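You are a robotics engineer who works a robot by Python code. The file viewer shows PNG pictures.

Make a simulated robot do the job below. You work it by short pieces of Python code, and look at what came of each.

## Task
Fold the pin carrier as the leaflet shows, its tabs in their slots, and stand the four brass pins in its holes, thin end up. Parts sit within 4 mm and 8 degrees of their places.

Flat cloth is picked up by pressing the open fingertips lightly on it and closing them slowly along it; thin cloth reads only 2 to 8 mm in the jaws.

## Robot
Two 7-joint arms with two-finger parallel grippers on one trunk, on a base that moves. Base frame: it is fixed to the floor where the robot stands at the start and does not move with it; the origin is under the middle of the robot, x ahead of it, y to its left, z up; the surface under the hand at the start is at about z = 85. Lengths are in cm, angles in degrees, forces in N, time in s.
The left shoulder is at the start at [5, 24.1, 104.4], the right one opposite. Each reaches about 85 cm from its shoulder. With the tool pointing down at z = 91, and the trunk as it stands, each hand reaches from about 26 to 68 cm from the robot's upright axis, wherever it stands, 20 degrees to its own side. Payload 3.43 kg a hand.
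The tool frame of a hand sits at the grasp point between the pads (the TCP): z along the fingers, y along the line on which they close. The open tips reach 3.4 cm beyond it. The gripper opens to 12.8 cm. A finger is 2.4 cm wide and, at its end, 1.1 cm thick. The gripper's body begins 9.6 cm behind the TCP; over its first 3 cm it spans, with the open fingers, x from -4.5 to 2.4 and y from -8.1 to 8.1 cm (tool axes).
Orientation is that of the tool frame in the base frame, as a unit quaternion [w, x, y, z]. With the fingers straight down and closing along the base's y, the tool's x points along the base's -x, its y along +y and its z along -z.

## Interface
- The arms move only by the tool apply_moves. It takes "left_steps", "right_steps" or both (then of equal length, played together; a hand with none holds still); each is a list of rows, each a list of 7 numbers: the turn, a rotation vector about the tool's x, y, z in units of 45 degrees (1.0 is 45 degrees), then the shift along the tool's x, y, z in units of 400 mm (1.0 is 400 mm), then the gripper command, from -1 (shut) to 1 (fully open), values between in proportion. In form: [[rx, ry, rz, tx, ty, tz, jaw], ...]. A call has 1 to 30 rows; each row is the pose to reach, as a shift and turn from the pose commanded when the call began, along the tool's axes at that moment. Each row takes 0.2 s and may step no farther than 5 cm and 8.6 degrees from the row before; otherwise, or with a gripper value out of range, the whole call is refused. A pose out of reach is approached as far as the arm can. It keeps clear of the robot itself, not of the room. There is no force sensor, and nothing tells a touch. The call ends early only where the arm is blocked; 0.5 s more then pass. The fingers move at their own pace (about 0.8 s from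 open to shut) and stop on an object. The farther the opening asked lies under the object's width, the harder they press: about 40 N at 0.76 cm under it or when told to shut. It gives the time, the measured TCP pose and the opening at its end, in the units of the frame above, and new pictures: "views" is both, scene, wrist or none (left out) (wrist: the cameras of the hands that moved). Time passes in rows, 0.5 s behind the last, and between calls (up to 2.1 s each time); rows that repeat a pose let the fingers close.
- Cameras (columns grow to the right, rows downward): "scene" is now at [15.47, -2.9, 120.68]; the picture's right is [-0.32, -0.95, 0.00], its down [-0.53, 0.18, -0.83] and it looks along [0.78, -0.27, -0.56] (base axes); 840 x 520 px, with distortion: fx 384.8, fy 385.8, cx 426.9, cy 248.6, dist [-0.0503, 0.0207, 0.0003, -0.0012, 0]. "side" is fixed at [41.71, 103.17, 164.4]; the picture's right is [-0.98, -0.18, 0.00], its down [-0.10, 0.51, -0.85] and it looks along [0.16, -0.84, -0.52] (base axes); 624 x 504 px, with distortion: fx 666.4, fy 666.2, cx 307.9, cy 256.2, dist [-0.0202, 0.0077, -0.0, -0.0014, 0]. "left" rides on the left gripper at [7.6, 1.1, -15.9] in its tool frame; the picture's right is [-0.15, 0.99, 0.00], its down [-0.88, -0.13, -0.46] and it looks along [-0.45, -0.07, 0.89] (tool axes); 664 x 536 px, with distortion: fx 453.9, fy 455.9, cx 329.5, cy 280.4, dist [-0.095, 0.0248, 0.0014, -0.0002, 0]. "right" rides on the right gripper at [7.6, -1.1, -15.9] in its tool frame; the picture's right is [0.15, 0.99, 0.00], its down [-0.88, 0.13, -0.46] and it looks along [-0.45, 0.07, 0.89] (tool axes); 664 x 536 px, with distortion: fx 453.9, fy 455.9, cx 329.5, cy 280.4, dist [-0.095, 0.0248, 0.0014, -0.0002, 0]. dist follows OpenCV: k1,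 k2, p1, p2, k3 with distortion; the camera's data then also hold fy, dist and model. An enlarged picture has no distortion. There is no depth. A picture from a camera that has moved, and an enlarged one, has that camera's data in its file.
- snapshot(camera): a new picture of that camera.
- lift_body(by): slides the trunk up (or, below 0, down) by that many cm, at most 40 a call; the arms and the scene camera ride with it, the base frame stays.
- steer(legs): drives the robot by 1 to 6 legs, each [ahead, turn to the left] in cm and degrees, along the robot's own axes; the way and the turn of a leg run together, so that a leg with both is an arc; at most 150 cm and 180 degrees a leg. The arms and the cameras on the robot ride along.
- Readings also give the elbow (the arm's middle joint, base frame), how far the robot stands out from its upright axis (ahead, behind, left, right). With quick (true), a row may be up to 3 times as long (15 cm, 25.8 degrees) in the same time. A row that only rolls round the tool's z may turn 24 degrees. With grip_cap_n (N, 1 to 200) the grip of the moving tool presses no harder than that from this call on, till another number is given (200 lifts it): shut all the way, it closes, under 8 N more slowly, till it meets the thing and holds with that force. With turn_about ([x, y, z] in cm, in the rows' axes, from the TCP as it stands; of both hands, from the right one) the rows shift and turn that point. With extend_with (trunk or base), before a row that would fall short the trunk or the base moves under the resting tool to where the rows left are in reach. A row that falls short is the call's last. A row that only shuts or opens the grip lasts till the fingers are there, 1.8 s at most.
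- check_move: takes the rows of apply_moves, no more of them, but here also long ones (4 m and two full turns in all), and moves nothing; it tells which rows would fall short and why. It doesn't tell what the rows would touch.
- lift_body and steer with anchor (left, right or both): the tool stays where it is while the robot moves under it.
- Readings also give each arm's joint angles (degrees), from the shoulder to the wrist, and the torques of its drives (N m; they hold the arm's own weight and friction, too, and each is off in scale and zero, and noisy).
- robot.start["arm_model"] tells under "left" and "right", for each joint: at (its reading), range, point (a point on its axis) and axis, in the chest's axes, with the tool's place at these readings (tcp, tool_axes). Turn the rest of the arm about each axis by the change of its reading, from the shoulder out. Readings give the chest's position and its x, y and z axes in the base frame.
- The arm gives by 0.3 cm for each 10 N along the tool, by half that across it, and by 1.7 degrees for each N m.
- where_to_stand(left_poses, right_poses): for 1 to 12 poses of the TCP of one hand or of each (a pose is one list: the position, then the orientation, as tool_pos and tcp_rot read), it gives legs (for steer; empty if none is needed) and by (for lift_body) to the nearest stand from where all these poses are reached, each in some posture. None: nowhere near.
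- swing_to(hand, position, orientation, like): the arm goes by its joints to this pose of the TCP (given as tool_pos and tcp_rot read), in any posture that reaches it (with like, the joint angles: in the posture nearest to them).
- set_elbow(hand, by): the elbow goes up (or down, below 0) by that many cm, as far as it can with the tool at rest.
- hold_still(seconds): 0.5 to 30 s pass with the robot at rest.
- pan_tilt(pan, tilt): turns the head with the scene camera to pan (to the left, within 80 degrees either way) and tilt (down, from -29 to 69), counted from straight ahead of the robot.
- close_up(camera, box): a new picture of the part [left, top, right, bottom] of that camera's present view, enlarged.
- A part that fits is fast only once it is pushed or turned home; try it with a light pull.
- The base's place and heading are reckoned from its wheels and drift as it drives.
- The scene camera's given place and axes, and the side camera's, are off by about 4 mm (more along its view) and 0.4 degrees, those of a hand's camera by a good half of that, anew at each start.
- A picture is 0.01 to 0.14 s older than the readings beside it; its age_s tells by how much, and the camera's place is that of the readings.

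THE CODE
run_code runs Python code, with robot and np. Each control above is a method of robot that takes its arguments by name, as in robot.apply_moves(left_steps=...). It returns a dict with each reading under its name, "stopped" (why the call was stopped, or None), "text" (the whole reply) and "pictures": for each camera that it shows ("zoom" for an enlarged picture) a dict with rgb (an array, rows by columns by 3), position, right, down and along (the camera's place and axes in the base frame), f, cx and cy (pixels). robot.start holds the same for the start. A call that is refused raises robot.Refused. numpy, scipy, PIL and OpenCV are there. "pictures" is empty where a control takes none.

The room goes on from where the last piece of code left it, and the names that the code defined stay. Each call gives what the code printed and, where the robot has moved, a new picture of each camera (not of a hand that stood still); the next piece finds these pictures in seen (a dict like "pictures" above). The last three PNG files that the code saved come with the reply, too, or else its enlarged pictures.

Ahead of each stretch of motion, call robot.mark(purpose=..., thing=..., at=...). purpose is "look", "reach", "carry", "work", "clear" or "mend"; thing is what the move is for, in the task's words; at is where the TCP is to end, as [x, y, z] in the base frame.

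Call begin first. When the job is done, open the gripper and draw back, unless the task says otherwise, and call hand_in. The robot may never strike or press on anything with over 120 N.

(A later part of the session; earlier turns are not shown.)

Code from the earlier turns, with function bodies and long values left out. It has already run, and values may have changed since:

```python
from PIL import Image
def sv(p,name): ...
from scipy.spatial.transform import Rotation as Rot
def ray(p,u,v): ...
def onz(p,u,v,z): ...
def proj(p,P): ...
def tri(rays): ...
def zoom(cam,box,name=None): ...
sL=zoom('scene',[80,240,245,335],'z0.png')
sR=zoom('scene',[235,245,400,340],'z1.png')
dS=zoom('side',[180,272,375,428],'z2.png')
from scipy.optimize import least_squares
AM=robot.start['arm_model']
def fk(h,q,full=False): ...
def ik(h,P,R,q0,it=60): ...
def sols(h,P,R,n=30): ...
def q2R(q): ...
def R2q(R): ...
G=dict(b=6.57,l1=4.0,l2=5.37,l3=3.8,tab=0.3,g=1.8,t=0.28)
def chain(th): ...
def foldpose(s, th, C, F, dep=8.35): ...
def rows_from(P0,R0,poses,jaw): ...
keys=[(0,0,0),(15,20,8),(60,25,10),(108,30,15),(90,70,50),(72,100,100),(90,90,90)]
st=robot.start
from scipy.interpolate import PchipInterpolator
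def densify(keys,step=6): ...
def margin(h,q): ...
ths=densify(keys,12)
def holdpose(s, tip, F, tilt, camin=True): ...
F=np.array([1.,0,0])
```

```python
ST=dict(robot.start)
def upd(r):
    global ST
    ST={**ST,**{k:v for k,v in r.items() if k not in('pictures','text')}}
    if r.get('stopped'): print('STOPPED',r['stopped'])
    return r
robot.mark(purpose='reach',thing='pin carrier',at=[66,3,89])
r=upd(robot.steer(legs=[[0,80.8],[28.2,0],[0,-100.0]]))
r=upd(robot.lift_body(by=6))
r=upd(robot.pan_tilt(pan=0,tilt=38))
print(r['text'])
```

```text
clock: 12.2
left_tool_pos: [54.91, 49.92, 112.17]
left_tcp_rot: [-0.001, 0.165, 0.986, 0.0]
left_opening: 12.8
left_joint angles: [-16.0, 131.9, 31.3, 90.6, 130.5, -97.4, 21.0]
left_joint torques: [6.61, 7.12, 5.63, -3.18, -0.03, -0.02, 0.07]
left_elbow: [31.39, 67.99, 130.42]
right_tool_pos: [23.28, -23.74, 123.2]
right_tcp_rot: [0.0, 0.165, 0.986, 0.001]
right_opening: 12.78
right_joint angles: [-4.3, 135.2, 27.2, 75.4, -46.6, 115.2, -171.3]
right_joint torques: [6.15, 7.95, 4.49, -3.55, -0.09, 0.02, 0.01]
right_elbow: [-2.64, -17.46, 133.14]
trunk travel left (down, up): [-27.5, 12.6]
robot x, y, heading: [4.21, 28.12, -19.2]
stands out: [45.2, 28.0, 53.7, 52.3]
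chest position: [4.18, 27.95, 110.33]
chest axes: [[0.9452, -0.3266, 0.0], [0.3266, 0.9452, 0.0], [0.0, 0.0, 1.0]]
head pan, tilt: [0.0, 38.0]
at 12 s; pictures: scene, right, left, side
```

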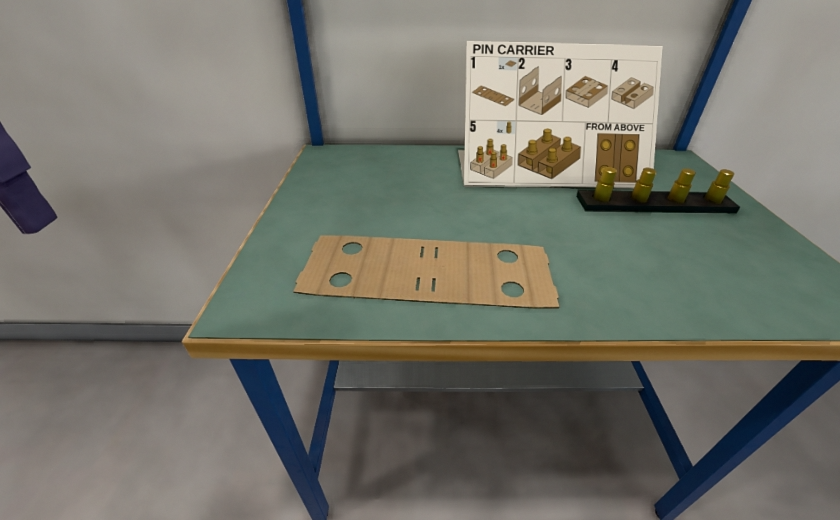

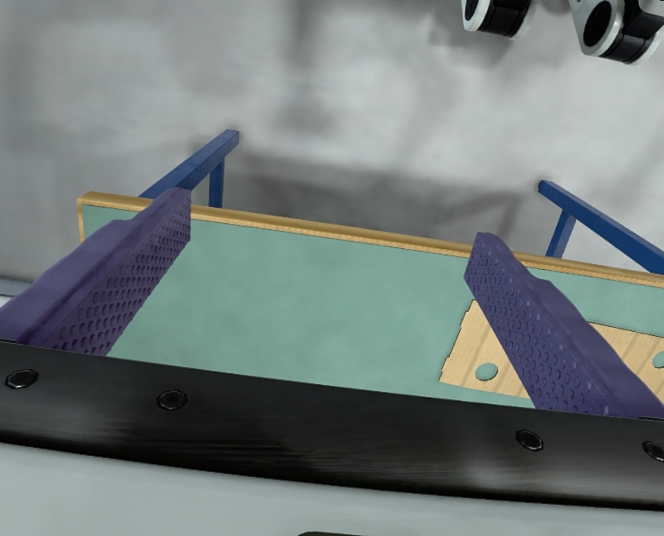

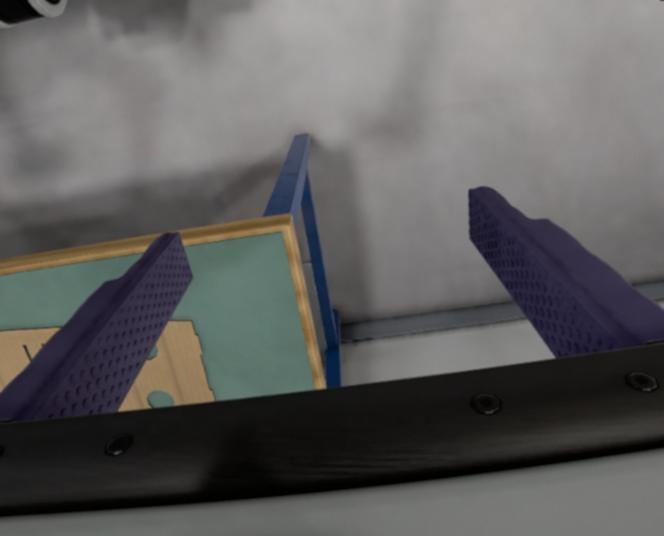

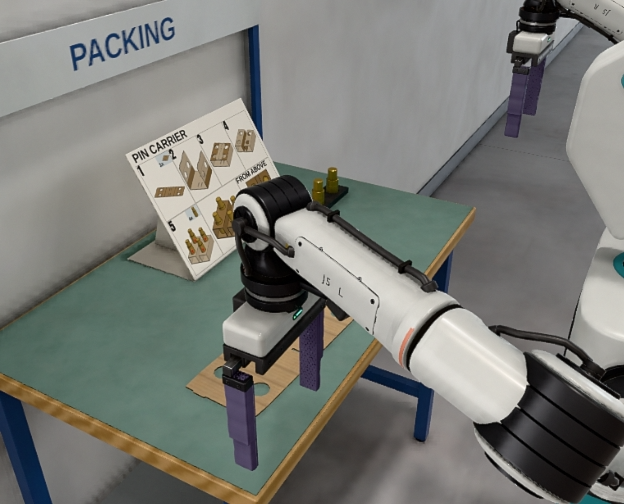

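```python
A1=zoom('scene',[285,225,430,315],'z0.png')
A2=zoom('scene',[425,228,570,318],'z1.png')
A3=zoom('right',[420,240,664,437],'z2.png')
A4=zoom('left',[0,200,330,420])
A5=zoom('scene',[180,290,420,380])
A6=zoom('scene',[420,290,660,380])
print({k:v for k,v in A1.items() if k!='rgb'})
```

```text
{'position': array([ 19.08,  22.84, 126.1 ]), 'right': array([-0.3274, -0.9449,  0.    ]), 'down': array([-0.5813,  0.2014, -0.7884]), 'along': array([ 0.745 , -0.2581, -0.6152]), 'f': 2210.9, 'cx': 821.1, 'cy': 136.2, 'age_s': 0.033}
at 12 s; pictures: z0.png, z1.png, z2.png
```

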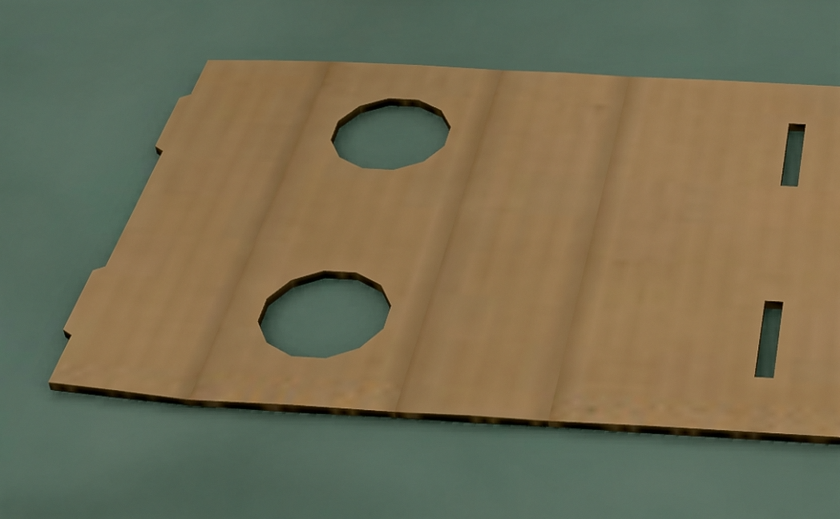

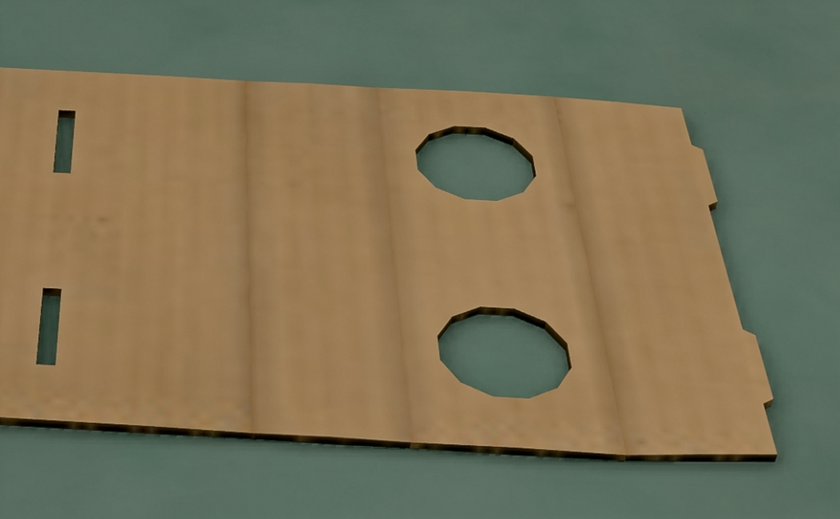

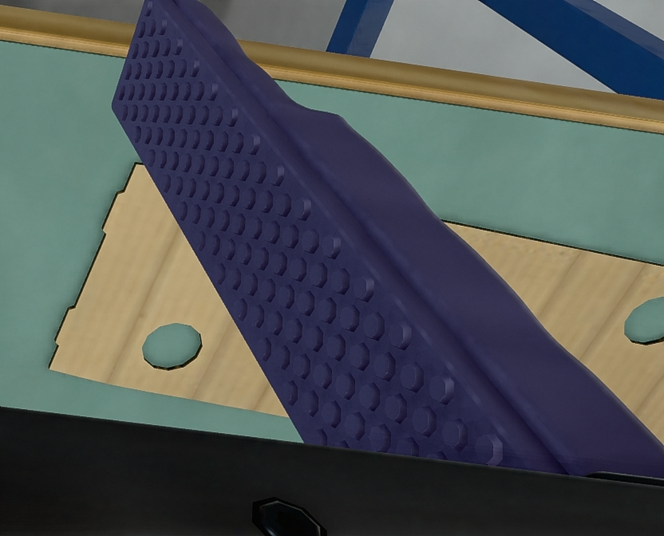

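```python
from scipy.ndimage import map_coordinates, gaussian_filter
from PIL import ImageDraw
D=dict(W=7.45,Wt=7.1,c3=15.94,Le=19.75,tab=0.3,sc=1.2,sw=0.25,s0=2.5,s1=5.5,hu=13.25,hv=4.0,hr=1.85)
def blank_pts(D):
    # points (u left, v ahead) with the direction out of the card
    out=[]
    def seg(a,b,n,k):
        for t in np.linspace(0.15,0.85,k): out.append((*(np.array(a)*(1-t)+np.array(b)*t),*n))
    for sv_ in (1,-1):
        seg((-D['c3']-3,sv_*D['W']),(D['c3']+3,sv_*D['W']),(0,sv_),30)
        for su in (1,-1):
            seg((su*D['c3'],sv_*D['W']),(su*D['Le'],sv_*D['Wt']),(0,sv_),5)
            seg((su*D['Le'],sv_*5.6),(su*D['Le'],sv_*D['Wt']),(su,0),3)
            seg((su*D['Le'],sv_*0),(su*D['Le'],sv_*2.4),(su,0),4)
            seg((su*(D['Le']+D['tab']),sv_*3),(su*(D['Le']+D['tab']),sv_*5),(su,0),4)
            for e in (1,-1):
                seg((su*D['sc']+e*D['sw'],sv_*D['s0']),(su*D['sc']+e*D['sw'],sv_*D['s1']),(-e,0),5)
            seg((su*D['sc']-.15,sv_*D['s0']),(su*D['sc']+.15,sv_*D['s0']),(0,sv_),2)
            seg((su*D['sc']-.15,sv_*D['s1']),(su*D['sc']+.15,sv_*D['s1']),(0,-sv_),2)
            for a in np.linspace(0,2*np.pi,16,endpoint=False):
                out.append((su*D['hu']+D['hr']*np.cos(a),sv_*D['hv']+D['hr']*np.sin(a),-np.cos(a),-np.sin(a)))
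    return np.array(out)
def FL(yaw):
    a=np.radians(yaw); return np.array([np.cos(a),np.sin(a),0]),np.array([-np.sin(a),np.cos(a),0])
def place(B,x):
    F,L=FL(x[3]); return np.array(x[:3])+B[:,:1]*L+B[:,1:2]*F, B[:,2:3]*L+B[:,3:4]*F
def edges(p,P,N,rad):
    im=p['rgb'].astype(float); f=gaussian_filter(im[...,0],0.6); br=gaussian_filter((im[...,0]-im[...,2])/(im.sum(2)+30),1.0)
    a=proj(p,P); T=np.cross(N,[0,0,1.]); t=proj(p,P+0.05*T)-a; t/=np.linalg.norm(t,axis=1)[:,None]
    n=np.stack([t[:,1],-t[:,0]],1); n*=np.sign(((proj(p,P+0.05*N)-a)*n).sum(1))[:,None]
    s=np.arange(-rad-3,rad+3.01,0.25); H,W=f.shape; res=[]
    for i in range(len(a)):
        q=a[i]+s[:,None]*n[i]
        if q.min()<2 or q[:,0].max()>W-3 or q[:,1].max()>H-3: continue
        v=map_coordinates(f,[q[:,1],q[:,0]],order=1); g=-(v[8:]-v[:-8]); g[:8]=0; g[-8:]=0
        k=g.argmax(); 
        if g[k]<20 or k<=8 or k>=len(g)-9: continue
        w=np.clip(g[k-6:k+7]-g[k]*0.5,0,None); sk=(s[4:-4][k-6:k+7]*w).sum()/w.sum()
        e=a[i]+sk*n[i]; ins=e-3*n[i]
        if map_coordinates(br,[[ins[1]],[ins[0]]],order=1)[0]<0.1: continue
        res.append((i,e,n[i]))
    return res
def fit_blank(pics,x0,D,free=(),fixz=True,sel=None,rads=(14,7,4),show=None):
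    x=np.array(x0,float); D=dict(D)
    for rad in rads:
        B=blank_pts(D); m=np.ones(len(B),bool) if sel is None else sel(B)
        P,N=place(B[m],x); E=[edges(p,P,N,rad) for p in pics]
        def res(v):
            xx=v[:4].copy(); 
            if fixz: xx[2]=x0[2]
            DD={**D,**dict(zip(free,v[4:]))}; P,_=place(blank_pts(DD)[m],xx); r=[]
            for p,e in zip(pics,E):
                if not e: continue
                a=proj(p,P[[k[0] for k in e]]); r+=list(((a-np.array([k[1] for k in e]))*np.array([k[2] for k in e])).sum(1))
            return np.array(r)
        s=least_squares(res,np.r_[x,[D[k] for k in free]],loss='soft_l1',f_scale=1.0)
        x=s.x[:4].copy(); 
        if fixz: x[2]=x0[2]
        D.update(zip(free,map(float,s.x[4:])))
    print('fit',x.round(2),'n',len(s.fun),'med',np.median(abs(s.fun)).round(2),{k:round(D[k],3) for k in free})
    if show:
        P,_=place(blank_pts(D)[m],x)
        for p,nm in zip(pics,show):
            im=Image.fromarray(p['rgb']); d=ImageDraw.Draw(im)
            for u,v in proj(p,P): d.ellipse([u-1.5,v-1.5,u+1.5,v+1.5],fill='red')
            im.save(nm)
    return x,D
z=85.5
c=(onz(A1,793,155,z)+onz(A2,49,327,z))/2; d=onz(A1,50,383,z)-onz(A2,777,455,z); yaw=np.degrees(np.arctan2(-d[0],d[1])); print(c,yaw)
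xb,D1=fit_blank([A1,A2],[c[0],c[1],z,yaw],D,free=list(D),show=['z0.png','z1.png'])
xs,D2=fit_blank([dS],[64.2,6.4,z,-22.4],D,free=list(D))
x0s,D3=fit_blank([sL,sR],[64.0,7.2,z,-22.4],D,free=list(D))
for nm,a,b in (('Rfar',(A2,682,108),(A3,49,369)),('holeRf',(A2,475.5,163),(A3,172,346)),('Rnear',(A2,777,455),(A3,135,164))):
    print(nm,tri([ray(*a),ray(*b)]))
sv(A4,'z2.png')
```

```text
[63.52378741  7.34431143 85.5       ] -23.757172945100177
fit [ 63.59   7.37  85.5  -23.72] n 152 med 1.04 {'W': 2235.156, 'Wt': 2670.049, 'c3': 413.088, 'Le': 19.728, 'tab': 0.312, 'sc': 1.207, 'sw': 0.252, 's0': 2.487, 's1': 5.449, 'hu': 13.252, 'hv': 3.965, 'hr': 1.726}
fit [ 64.3    6.38  85.5  -22.56] n 175 med 0.12 {'W': 7.486, 'Wt': -217.596, 'c3': 1188.498, 'Le': 19.785, 'tab': 0.296, 'sc': 1.214, 'sw': 0.241, 's0': 2.506, 's1': 5.477, 'hu': 13.273, 'hv': 3.988, 'hr': 1.728}
fit [ 64.14   7.38  85.5  -23.29] n 186 med 0.83 {'W': 7.501, 'Wt': 180.626, 'c3': -222.138, 'Le': 19.989, 'tab': 0.312, 'sc': 1.233, 'sw': 0.247, 's0': 2.504, 's1': 5.484, 'hu': 13.44, 'hv': 3.988, 'hr': 1.743}
Rfar (array([ 63.09254802, -14.16356767,  84.7383456 ]), [np.float64(0.10560636583407985), np.float64(0.10560636583408277)])
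holeRf (array([62.67738571, -6.82537765, 84.8015943 ]), [np.float64(0.0770447830812417), np.float64(0.07704478308124442)])
Rnear (array([49.7341169 , -8.44317328, 84.70499218]), [np.float64(0.07303675728393103), np.float64(0.07303675728393513)])
at 12 s; pictures: z0.png, z1.png, z2.png
```

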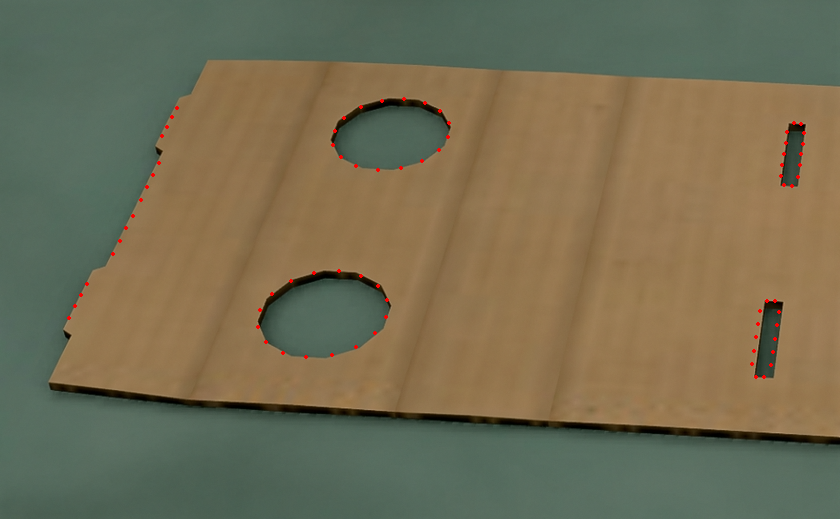

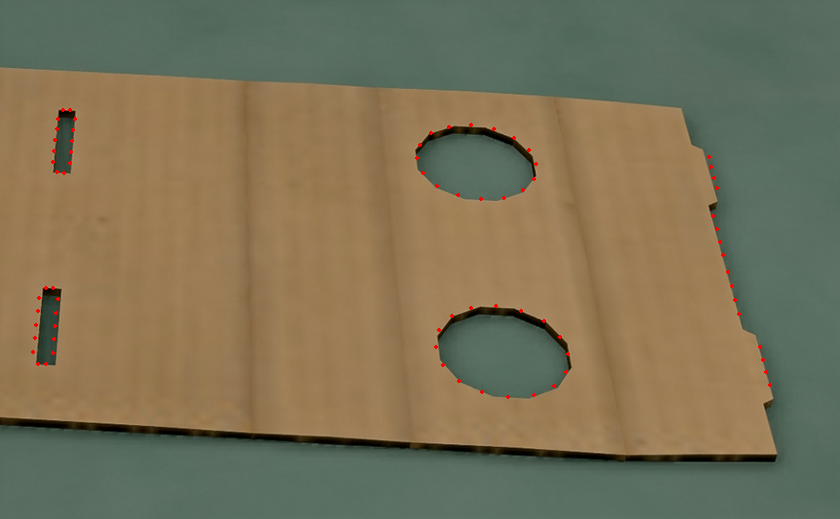

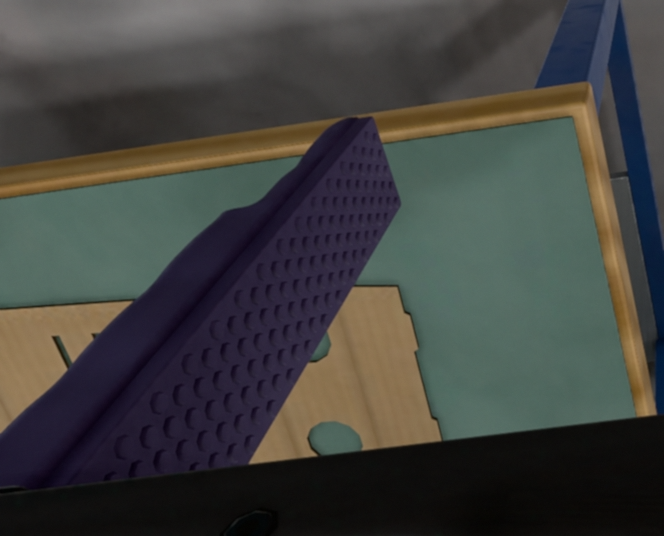

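```python
D=dict(W=7.5,Wt=7.1,c3=16.0,Le=19.85,tab=0.3,sc=1.2,sw=0.245,s0=2.5,s1=5.5,hu=13.3,hv=4.0,hr=1.73)
def blank_pts(D):
    out=[]
    def seg(a,b,n,k,lo=0.15):
        for t in np.linspace(lo,1-lo,k): out.append((*(np.array(a)*(1-t)+np.array(b)*t),*n))
    for sv_ in (1,-1):
        seg((-16,sv_*D['W']),(16,sv_*D['W']),(0,sv_),40,0.02)
        for su in (1,-1):
            seg((su*16,sv_*D['W']),(su*D['Le'],sv_*D['Wt']),(0,sv_),5)
            seg((su*D['Le'],sv_*5.6),(su*D['Le'],sv_*7.0),(su,0),3)
            seg((su*D['Le'],sv_*0),(su*D['Le'],sv_*2.4),(su,0),4)
            seg((su*(D['Le']+D['tab']),sv_*3),(su*(D['Le']+D['tab']),sv_*5),(su,0),4)
            for e in (1,-1):
                seg((su*D['sc']+e*D['sw'],sv_*D['s0']),(su*D['sc']+e*D['sw'],sv_*D['s1']),(-e,0),5)
            seg((su*D['sc']-.15,sv_*D['s0']),(su*D['sc']+.15,sv_*D['s0']),(0,sv_),2)
            seg((su*D['sc']-.15,sv_*D['s1']),(su*D['sc']+.15,sv_*D['s1']),(0,-sv_),2)
            for a in np.linspace(0,2*np.pi,16,endpoint=False):
                out.append((su*D['hu']+D['hr']*np.cos(a),sv_*D['hv']+D['hr']*np.sin(a),-np.cos(a),-np.sin(a)))
    return np.array(out)
CAL={k:np.zeros(6) for k in ('scene','side','left','right')}
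def cor(p,c):
    c=CAL[c] if isinstance(c,str) else c
    R=np.stack([p['right'],p['down'],p['along']],1); U,_,V=np.linalg.svd(R); R=U@V
    R2=R@Rot.from_rotvec(np.radians(c[:3])).as_matrix()
    return {**p,'right':R2[:,0],'down':R2[:,1],'along':R2[:,2],'position':np.array(p['position'])+R@c[3:]}
xs,D2=fit_blank([dS],[64.3,6.4,85.3,-22.5],D,free=['W','Wt','Le','tab','sc','sw','hu','hv','hr'])
D['Wt']=round(D2['Wt'],2)
OBS=[(dS,'side',0),(sL,'scene',0),(sR,'scene',0),(A1,'scene',1),(A2,'scene',1),(A3,'right',1),(A4,'left',1)]
def collect(p,x,sel=None,rads=(14,8,4),z=None):
    # per-picture 6-dof pre-fit, then edge points
    B=blank_pts(D); 
    if sel is not None: B=B[sel(B)]
    P,N=place(B,x); c=np.zeros(6)
    for rad in rads:
        e=edges(cor(p,c),P,N,rad); I=[k[0] for k in e]; Q=np.array([k[1] for k in e]); n=np.array([k[2] for k in e])
        s=least_squares(lambda c:np.r_[((proj(cor(p,c),P[I])-Q)*n).sum(1),c*1.0],c,loss='soft_l1'); c=s.x
    ok=abs(s.fun[:-6])<1.2
    print('  n',ok.sum(),'of',len(ok),'med',np.median(abs(s.fun[:-6])).round(2))
    return B[I][ok],Q[ok],n[ok]
inits=[xs,[64.3,7.4,85.3,-23.2],[64.3,7.4,85.3,-23.2],[63.8,7.3,85.3,-23.7],[63.8,7.3,85.3,-23.7],[63.6,7.1,85.3,-23.7],[63.6,7.1,85.3,-23.7]]
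EO=[collect(p,x) for (p,_,_),x in zip(OBS,inits)]
def bundle(OBS,EO,X0,extra=None,z0=85.3):
    cams=list(CAL); nX=len(X0)
    def res(v):
        C=dict(zip(cams,v[:24].reshape(4,6))); z=v[24]; X=v[25:].reshape(nX,3); r=[]
        for (p,cam,k),(B,Q,n) in zip(OBS,EO):
            P,_=place(B,[X[k,0],X[k,1],z,X[k,2]]); r+=list(((proj(cor(p,C[cam]),P)-Q)*n).sum(1)/1.0)
        for cam in cams:
            sg=np.array([.4,.4,.4,.3,.3,.5])*(1 if cam in('scene','side') else .6); r+=list(C[cam]/sg)
        if extra: r+=list(extra(C))
        return np.array(r)
    s=least_squares(res,np.r_[np.concatenate([CAL[c] for c in cams]),z0,np.ravel(X0)])
    cov=np.linalg.inv(s.jac.T@s.jac); sd=np.sqrt(np.diag(cov))
    for i,c in enumerate(cams): CAL[c]=s.x[6*i:6*i+6]; print(c,CAL[c].round(2),sd[6*i:6*i+6].round(2))
    print('z',s.x[24].round(2),sd[24].round(2),'X',s.x[25:].reshape(nX,3).round(2),sd[25:].round(2),'rms',np.sqrt(np.mean(s.fun**2)).round(2))
    return s.x[24],s.x[25:].reshape(nX,3)
zb,X=bundle(OBS,EO,[[64.3,7,-22.7],[63.7,7.2,-23.7]])
# crease lines in the calibrated head picture
x=[X[1,0],X[1,1],zb,X[1,2]]; F,L=FL(x[3])
for p,sg in ((A1,1),(A2,-1)):
    us=np.arange(4,19,0.02)*sg; prof=[]
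    for v in np.r_[np.linspace(-1.5,1.5,15),np.linspace(6,7,6),np.linspace(-7,-6,6)]:
        a=proj(cor(p,'scene'),np.array(x[:3])+us[:,None]*L+v*F); prof.append(map_coordinates(p['rgb'][...,0].astype(float),[a[:,1],a[:,0]],order=1))
    pr=gaussian_filter(np.mean(prof,0),2)
    print([round(us[m][pr[m].argmin()],2) for c in (6.6,10.6,16) for m in [abs(abs(us)-c)<0.7]])
```

```text
fit [ 64.35   6.14  85.3  -22.54] n 264 med 0.12 {'W': 7.508, 'Wt': 7.205, 'Le': 19.835, 'tab': 0.297, 'sc': 1.217, 'sw': 0.242, 'hu': 13.308, 'hv': 3.997, 'hr': 1.732}
  n 264 of 264 med 0.14
  n 117 of 119 med 0.19
  n 151 of 153 med 0.24
  n 131 of 133 med 0.21
  n 129 of 133 med 0.23
  n 81 of 83 med 0.13
  n 60 of 60 med 0.17
scene [ 0.06  0.31 -0.53  0.22 -0.02  0.01] [0.02 0.09 0.07 0.14 0.15 0.17]
side [-0.1   0.16 -0.01 -0.04  0.09 -0.71] [0.07 0.1  0.08 0.22 0.19 0.17]
left [-0.08  0.04  0.19  0.07  0.03  0.01] [0.15 0.15 0.11 0.14 0.14 0.2 ]
right [-0.01 -0.11 -0.22 -0.08 -0.04  0.08] [0.14 0.12 0.09 0.14 0.15 0.2 ]
z 85.33 0.18 X [[ 63.92   6.77 -22.69]
 [ 63.69   6.67 -23.09]] [0.14 0.14 0.12 0.15 0.14 0.11] rms 0.37
[np.float64(6.56), np.float64(10.58), np.float64(16.02)]
[np.float64(-6.58), np.float64(-10.6), np.float64(-16.06)]
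at 12 s; pictures: none, as the robot has not moved
```

```python
G.update(b=6.6,l1=4.0,l2=5.4,l3=3.85,tab=0.3,t=0.3)
a=cor(zoom('scene',[175,310,235,370],'z0.png'),'scene')
b=cor(zoom('left',[250,195,330,260],'z1.png'),'left')
c=cor(zoom('side',[215,450,285,504],'z2.png'),'side')
eA,eB,eC=a,b,c
def green_edge(p,z=85.0):
    im=p['rgb'].astype(float); g=gaussian_filter(im[...,1]-im[...,0],1.0); out=[]
    for u in range(120,im.shape[1]-10,40):
        col=g[:,u]; k=np.where((col[:-12]>8)&(col[12:]<-10))[0]
        if len(k):
            k=k[-1]; k=k+np.argmax(col[k:k+14]<3) if col[k]>3 else k
            out.append(onz(p,u,k,z))
    return np.array(out)
Pg=np.vstack([green_edge(cor(A5,'scene')),green_edge(cor(A6,'scene'))])
m=np.polyfit(Pg[:,1],Pg[:,0],1); tyaw=-np.degrees(np.arctan(m[0])); Ft,Lt=FL(tyaw)
print(tyaw,(Pg@Ft).round(2))
```

```text
-19.020842862949376 [43.46 43.47 43.49 43.45 43.46 43.48 43.49 43.45 43.47 43.48 43.44 43.46
 43.47 43.43 43.5  43.46 43.47 43.49 43.47 43.48 43.44 43.46 43.47 43.43
 43.45 43.46 43.47 43.44 43.5  43.46 43.47 43.49 43.45 43.46 43.48 43.49]
at 12 s; pictures: z0.png, z1.png, z2.png
```

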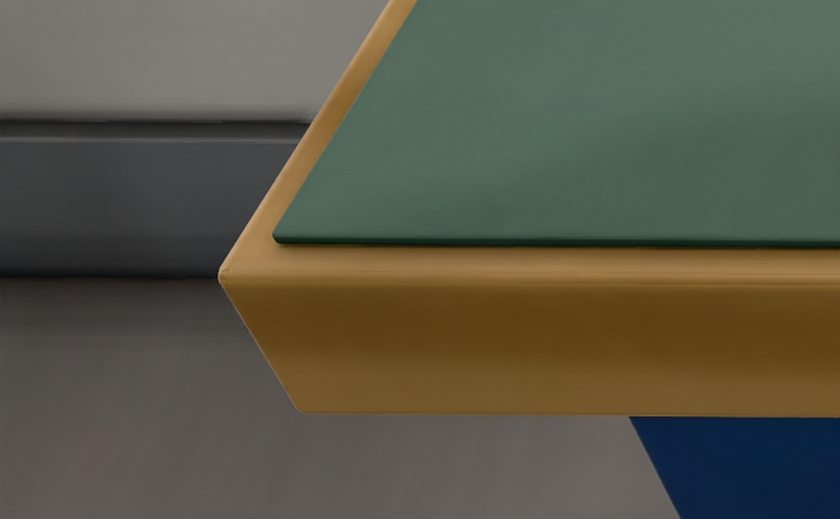

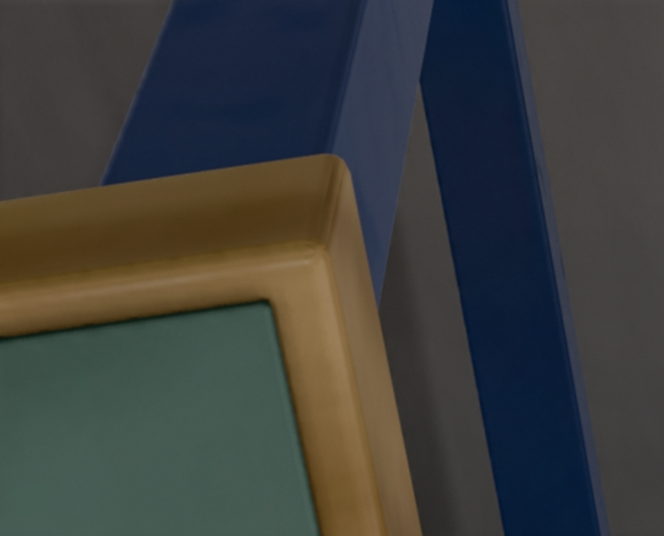

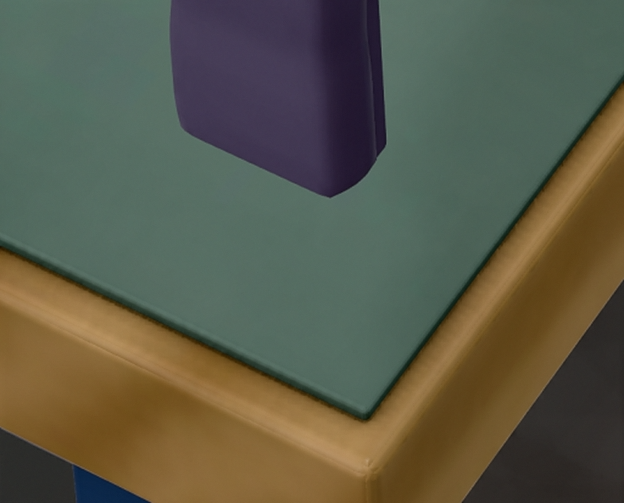

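```python
def T(P): P=np.array(P); return np.stack([P@Ft,P@Lt,P[...,2]],-1).round(2)
for nm,a,b in (('wood corner',(eA,221,278),(eB,326,249)),('mat corner',(eA,273,234),(eB,268,301)),('wood low',(eA,301,412),(eB,338,156))):
    P,e=tri([ray(*a),ray(*b)]); print(nm,T(P),np.round(e,2), T(onz(*a,84.6)),T(onz(*b,84.6)))
Cb=np.array([X[1,0],X[1,1],zb]); yb=X[1,2]; CB0=Cb.copy(); YB0=yb
print('blank',T(Cb),'robot',T([*ST['robot x, y, heading'][:2],0]))
def cur(h): return np.array(ST[h+'_tool_pos'],float),q2R(ST[h+'_tcp_rot'])
Fb,Lb=FL(yb)
Ph,Rh=holdpose(-1,Cb-3.6*Lb+0.9*Fb,Fb,30)
print(Ph,robot.check_move(right_steps=rows_from(*cur('right'),[(Ph+[0,0,4],Rh),(Ph,Rh),(Ph-10*Ft,Rh)],0))['text'])
```

```text
wood corner [43.19 60.17 84.46] [0. 0.] [43.07 60.06 84.6 ] [43.13 60.19 84.6 ]
mat corner [43.6  59.4  84.97] [0.04 0.04] [43.94 59.68 84.6 ] [43.7  59.36 84.6 ]
wood low [43.1  60.1  81.15] [0.01 0.01] [40.6 57.6 84.6] [41.98 60.56 84.6 ]
blank [58.04 27.06 85.33] robot [-5.18 27.96  0.  ]
[62.44136363  1.4403447  88.87313878] right hand would fall short: row 1, 2, 3 (row 1: joint 1, 2 at its end (1 is at the shoulder); short by 16.8 cm and 29.0 degrees; another posture of the arm reaches the last pose; with extend_with the robot looks for a place from which the rows are in reach)
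at 12 s; pictures: scene, side
```

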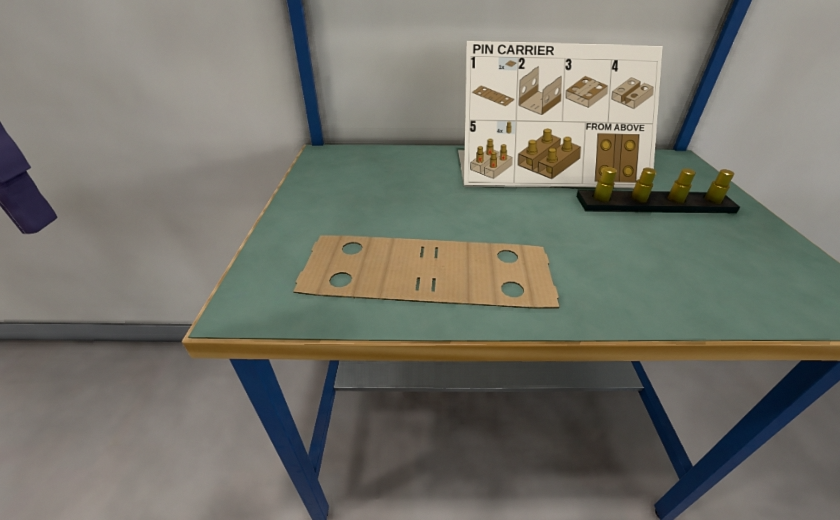

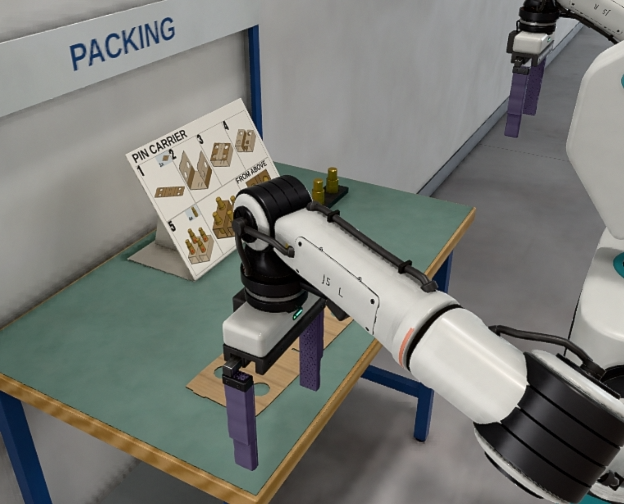

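```python
from scipy.spatial.transform import Slerp
CMD={h:cur(h) for h in ('left','right')}; JAW={'left':1.0,'right':1.0}
def jw(cm): return float(np.clip(cm/12.8*2-1,-1,1))
def swing(h,P,R,like=None):
    kw=dict(like=[float(v) for v in like]) if like is not None else {}
    r=upd(robot.swing_to(hand=h,position=[float(v) for v in P],orientation=[float(v) for v in R2q(R)],**kw)); CMD[h]=(np.array(P,float),R); return r
def line(A,B,n,ease=True):
    t=np.arange(1,n+1)/n
    if ease: t=0.5*t+0.5*(3*t*t-2*t**3)
    S=Slerp([0,1],Rot.from_matrix([A[1],B[1]]))
    return [(A[0]+(B[0]-A[0])*k,S(min(k,1)).as_matrix()) for k in t]
def nrows(A,B,v=3.5,w=6.5):
    return max(1,int(np.ceil(max(np.linalg.norm(B[0]-A[0])/v,np.degrees(Rot.from_matrix(A[1].T@B[1]).magnitude())/w))))
def go(left=None,right=None,jl=None,jr=None,**kw):
    a={}
    for h,ps,j in (('left',left,jl),('right',right,jr)):
        if ps is not None: a[h+'_steps']=rows_from(*CMD[h],ps,JAW[h] if j is None else j)
    r=upd(robot.apply_moves(**a,**kw))
    for h,ps,j in (('left',left,jl),('right',right,jr)):
        if ps is not None:
            CMD[h]=ps[-1]; JAW[h]=a[h+'_steps'][-1][6]
    return r
def chk(h,ps): return robot.check_move(**{h+'_steps':rows_from(*CMD[h],ps,JAW[h])})['text']
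def rep(h):
    P,R=cur(h); Pc,Rc=CMD[h]
    print(h,'T',T(P),'err',T(P-Pc),'rot',np.degrees(Rot.from_matrix(Rc.T@R).as_rotvec()).round(1),'open',ST[h+'_opening'],'\n   q',ST[h+'_joint angles'],'tau',ST[h+'_joint torques'],'chest z',ST['chest position'][2])
def tochest(P,R):
    A=np.array(ST['chest axes']).T; return A.T@(P-np.array(ST['chest position'])),A.T@R
def force(h,tau,tau0):
    p,r,pts,axs=fk(h,ST[h+'_joint angles'],True); J=np.cross(axs,p+r[:,2]*3.4-pts)/100
    f=np.linalg.lstsq(J,np.array(tau)-np.array(tau0),rcond=None)[0]; return f.round(1)   # force that the tool exerts, chest axes
Ph,Rh=holdpose(-1,Cb-3.0*Lb+1.2*Fb,Fb,30)
hov=(Ph+np.array([0,0,7.])-2*Fb-2*Lb,Rh)
q,e=ik('right',*tochest(*hov),[84,20,-81,45,-76,75,-60]); print(q.round(0),e)
q2,e=ik('right',*tochest(Ph,Rh),q); print(q2.round(0),e)
robot.mark(purpose='reach',thing='pin carrier',at=[float(v) for v in Ph])
r=swing('right',*hov,like=q); rep('right')
```

```text
[ 91.  20. -78.  52. -72.  82. -54.] 3.0265789124268384e-05
[ 86.  13. -80.  40. -74.  77. -61.] 3.7685613222909425e-05
right T [56.88 20.46 95.87] err [ 0.11  0.03 -0.  ] rot [ 0.1  0.  -0.1] open 12.78 
   q [91.0, 19.9, -78.0, 51.7, -72.6, 82.5, -54.2] tau [16.17, 0.22, 5.94, 0.84, 0.35, -0.44, 0.05] chest z 110.24
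at 17 s; pictures: scene, right, side
```

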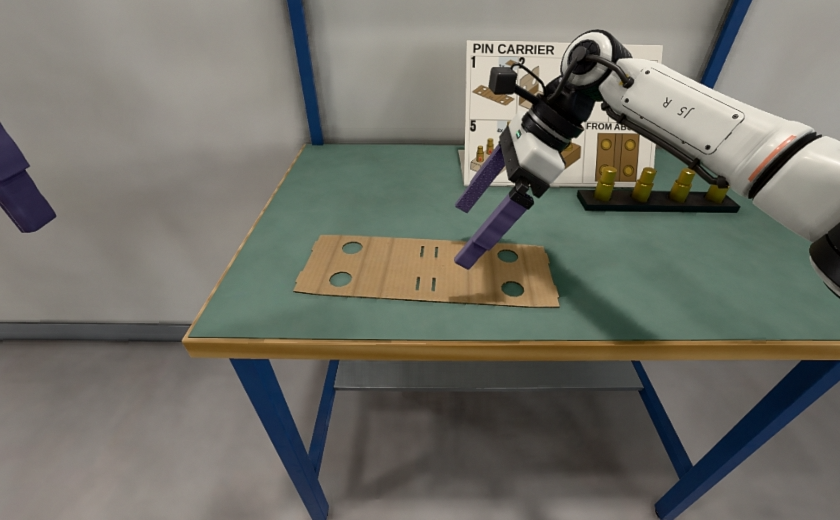

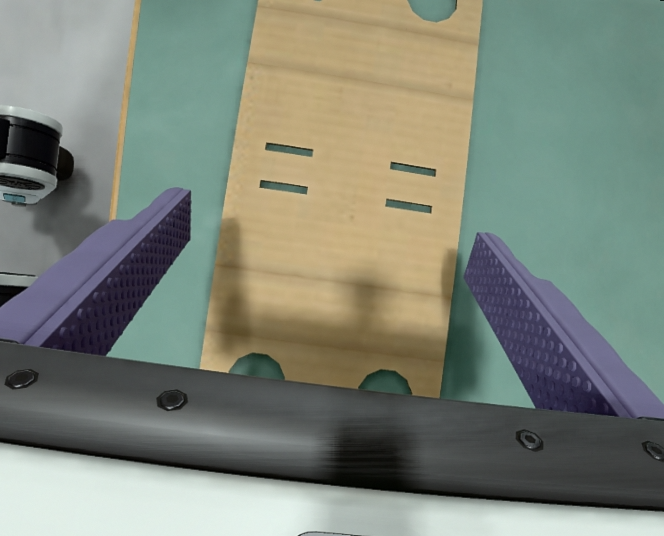

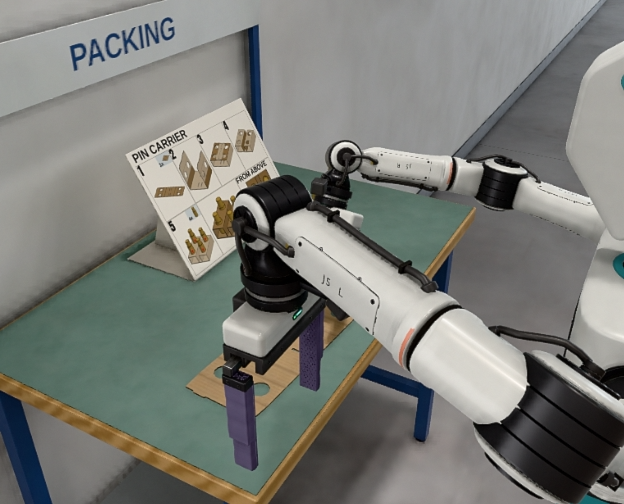

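```python
B1=zoom('right',[180,0,510,266]); B2=zoom('right',[180,130,510,396])
x=[*Cb,yb]
OBS+=[(B1,'right',1),(B2,'right',1)]; EO+=[collect(B1,x),collect(B2,x)]
zb,X=bundle(OBS,EO,X)
def fingers(h,op=None):
    P,R=cur(h); op=ST[h+'_opening'] if op is None else op
    return np.array([P+R@np.array([sx*1.2,sy*op/2,3.4]) for sy in(1,-1) for sx in (1,-1)])
def mark_img(p,P,name,r=2):
    im=Image.fromarray(p['rgb']); d=ImageDraw.Draw(im)
    for u,v in proj(p,P): d.ellipse([u-r,v-r,u+r,v+r],fill='red')
    im.save(name)
f1=zoom('right',[150,170,250,250]); f2=zoom('right',[430,215,530,295]); f3=zoom('scene',[430,185,530,275])
for p,c,n in ((f1,'right','z0.png'),(f2,'right','z1.png'),(f3,'scene','z2.png')): mark_img(cor(p,c),fingers('right'),n)
tau0=np.mean([robot.snapshot(camera='right').get('right_joint torques',ST['right_joint torques']) for _ in range(3)],0); print(tau0)
```

```text
n 110 of 110 med 0.18
  n 108 of 111 med 0.17
scene [ 0.06  0.34 -0.51  0.18 -0.1   0.1 ] [0.02 0.07 0.04 0.08 0.11 0.13]
side [-0.1   0.17  0.01 -0.2   0.06 -0.67] [0.07 0.07 0.07 0.21 0.19 0.11]
left [-0.14  0.06  0.2   0.09  0.09  0.05] [0.14 0.14 0.09 0.11 0.13 0.17]
right [ 0.02 -0.13 -0.31 -0.1   0.16  0.08] [0.06 0.06 0.07 0.07 0.06 0.17]
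z 85.33 0.16 X [[ 64.06   6.74 -22.72]
 [ 63.81   6.63 -23.12]] [0.09 0.03 0.08 0.06 0.04 0.07] rms 0.38
[16.17  0.22  5.94  0.84  0.35 -0.44  0.05]
at 17 s; pictures: z0.png, z1.png, z2.png
```

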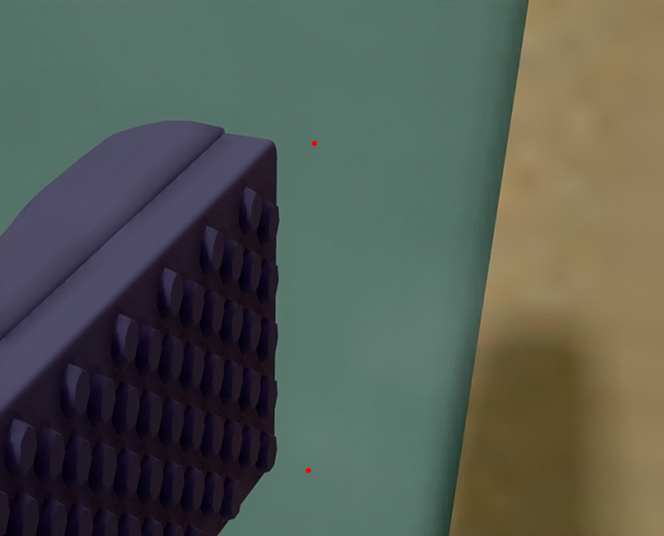

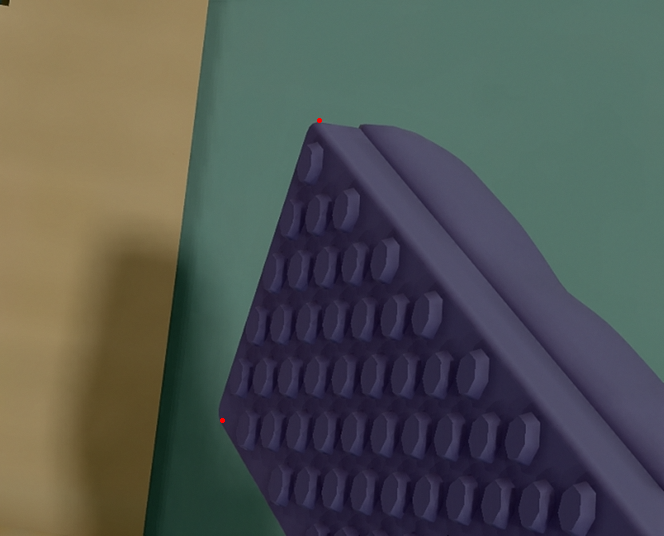

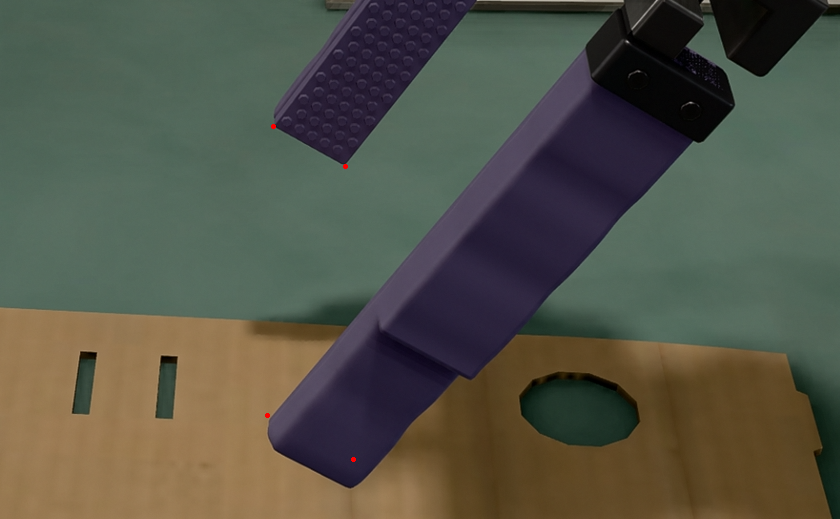

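```python
FOB=[]
def addf(h,p,uvs,sy):
    P,R=cur(h); op=ST[h+'_opening']
    for uv,sx in zip(uvs,(1,-1)): FOB.append((p,h,P+R@np.array([sx*1.2,sy*(op/2+0.1),3.4]),np.array(uv,float)))
addf('right',f1,[(276,141),(276,470)],-1); addf('right',f2,[(314,122),(217,415)],1)
def extra(C): return np.concatenate([(proj(cor(p,C[h]),P)[0]-uv)/7. for p,h,P,uv in FOB])
zb,X=bundle(OBS,EO,X,extra); print(extra(CAL).round(1))
Cb=np.array([X[1,0],X[1,1],zb]); yb=X[1,2]; Fb,Lb=FL(yb); CB0=Cb.copy(); YB0=yb
Ph,Rh=holdpose(-1,Cb-3.0*Lb+1.2*Fb,Fb,30)
U=np.array([0,0,1.])
ps=line(CMD['right'],(Ph+0.7*U,Rh),5)+line((Ph+0.7*U,Rh),(Ph-0.3*U,Rh),3,False)
print(chk('right',ps))
r=go(right=ps,jr=jw(7.0)); rep('right'); print(force('right',ST['right_joint torques'],tau0))
```

```text
scene [ 0.06  0.44 -0.46  0.08 -0.14  0.21] [0.02 0.06 0.04 0.06 0.06 0.05]
side [-0.11  0.24  0.07 -0.48  0.04 -0.63] [0.07 0.07 0.06 0.17 0.16 0.09]
left [-0.2   0.09  0.26  0.11  0.15  0.11] [0.14 0.13 0.08 0.11 0.13 0.14]
right [-0.   -0.24 -0.21  0.05  0.15  0.11] [0.04 0.04 0.06 0.03 0.03 0.07]
z 85.3 0.07 X [[ 64.22   6.71 -22.82]
 [ 63.91   6.61 -23.22]] [0.05 0.02 0.07 0.02 0.02 0.06] rms 0.39
[ 0.7  0.2  0.2 -0.   0.7 -0.2  0.8  0.9]
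every row is in reach
right T [59.15 22.24 88.81] err [ 0.03 -0.06  0.26] rot [-0.1  0.1  0.2] open 6.98 
   q [85.3, 12.5, -79.1, 39.4, -74.2, 77.6, -61.7] tau [14.28, -0.81, 3.74, 0.5, -0.03, -0.27, -0.08] chest z 110.29
[ 0.7  1.2 -4.5]
at 19 s; pictures: scene, right, side
```

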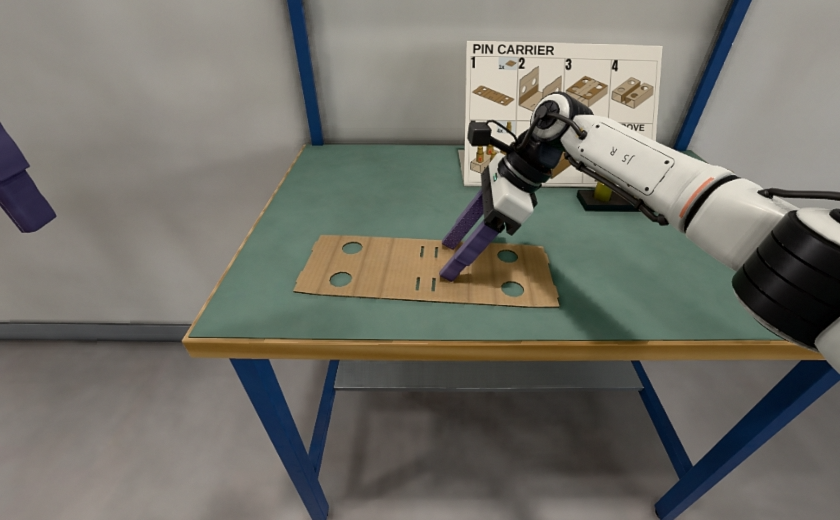

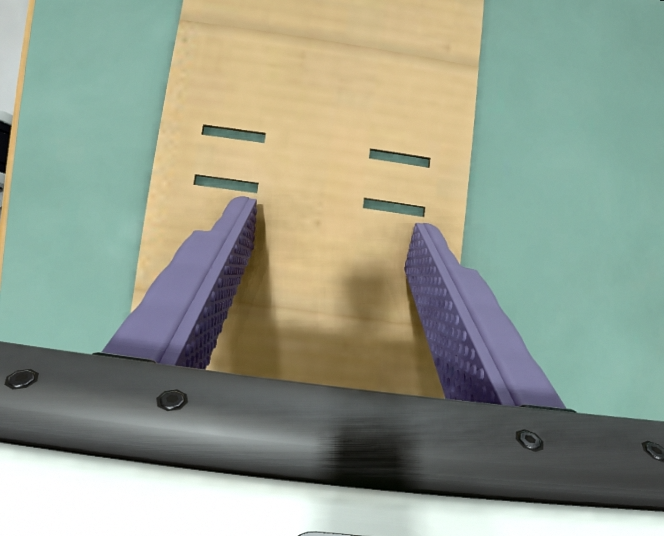

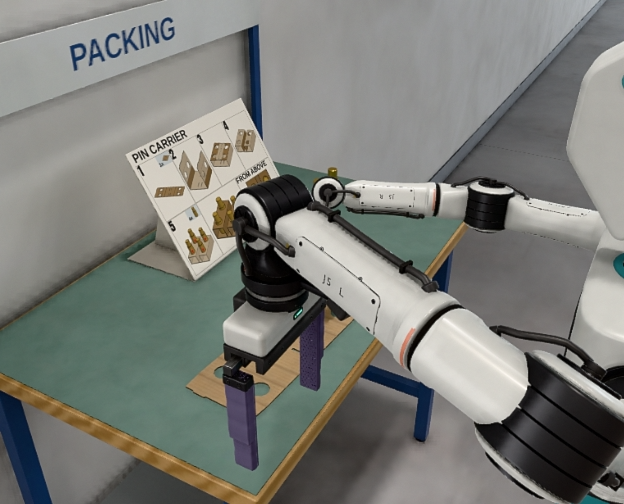

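```python
def rigid(pose,C0,y0,C1,y1):
    Rz=Rot.from_euler('z',y1-y0,degrees=True).as_matrix(); return C1+Rz@(pose[0]-C0),Rz@pose[1]
C1=Cb-3.0*Ft
tgt=rigid(CMD['right'],Cb,yb,C1,tyaw)
robot.mark(purpose='carry',thing='pin carrier',at=[float(v) for v in tgt[0]-7.7*Ft])
r=go(right=line(CMD['right'],tgt,5)); rep('right'); print(force('right',ST['right_joint torques'],tau0))
def see_blank(x0,sel=None,boxes=None,show=None):
    P,_=place(blank_pts(D)[sel(blank_pts(D))] if sel else blank_pts(D),x0)
    sc=robot.snapshot(camera='scene')['pictures']['scene']; a=proj(sc,P); lo=a.min(0)-8; hi=a.max(0)+8; mid=(lo[0]+hi[0])/2
    pics=[cor(zoom('scene',[int(v) for v in b]),'scene') for b in ([lo[0],lo[1],mid+5,hi[1]],[mid-5,lo[1],hi[0],hi[1]])]
    return fit_blank(pics,x0,D,sel=sel,show=show,rads=(25,10,4))[0]
x=see_blank([*C1,tyaw],show=['z0.png','z1.png']); print(T(x[:3]),x[3],'aim',T(C1),tyaw)
```

```text
right T [56.58 22.4  88.97] err [0.11 0.03 0.42] rot [-0.2  0.1 -0.1] open 6.95 
   q [84.5, 17.1, -79.2, 49.7, -74.3, 77.7, -60.2] tau [13.58, -0.46, 4.2, 1.66, 0.36, 0.39, -0.02] chest z 110.28
[-3.2  0.2 -3.4]
fit [ 62.76   7.    85.3  -24.11] n 267 med 0.31 {}
[57.05 27.08 85.3 ] -24.11380034692876 aim [55.27 27.07 85.3 ] -19.020842862949376
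at 20 s; pictures: scene, right, side, z0.png, z1.png
```

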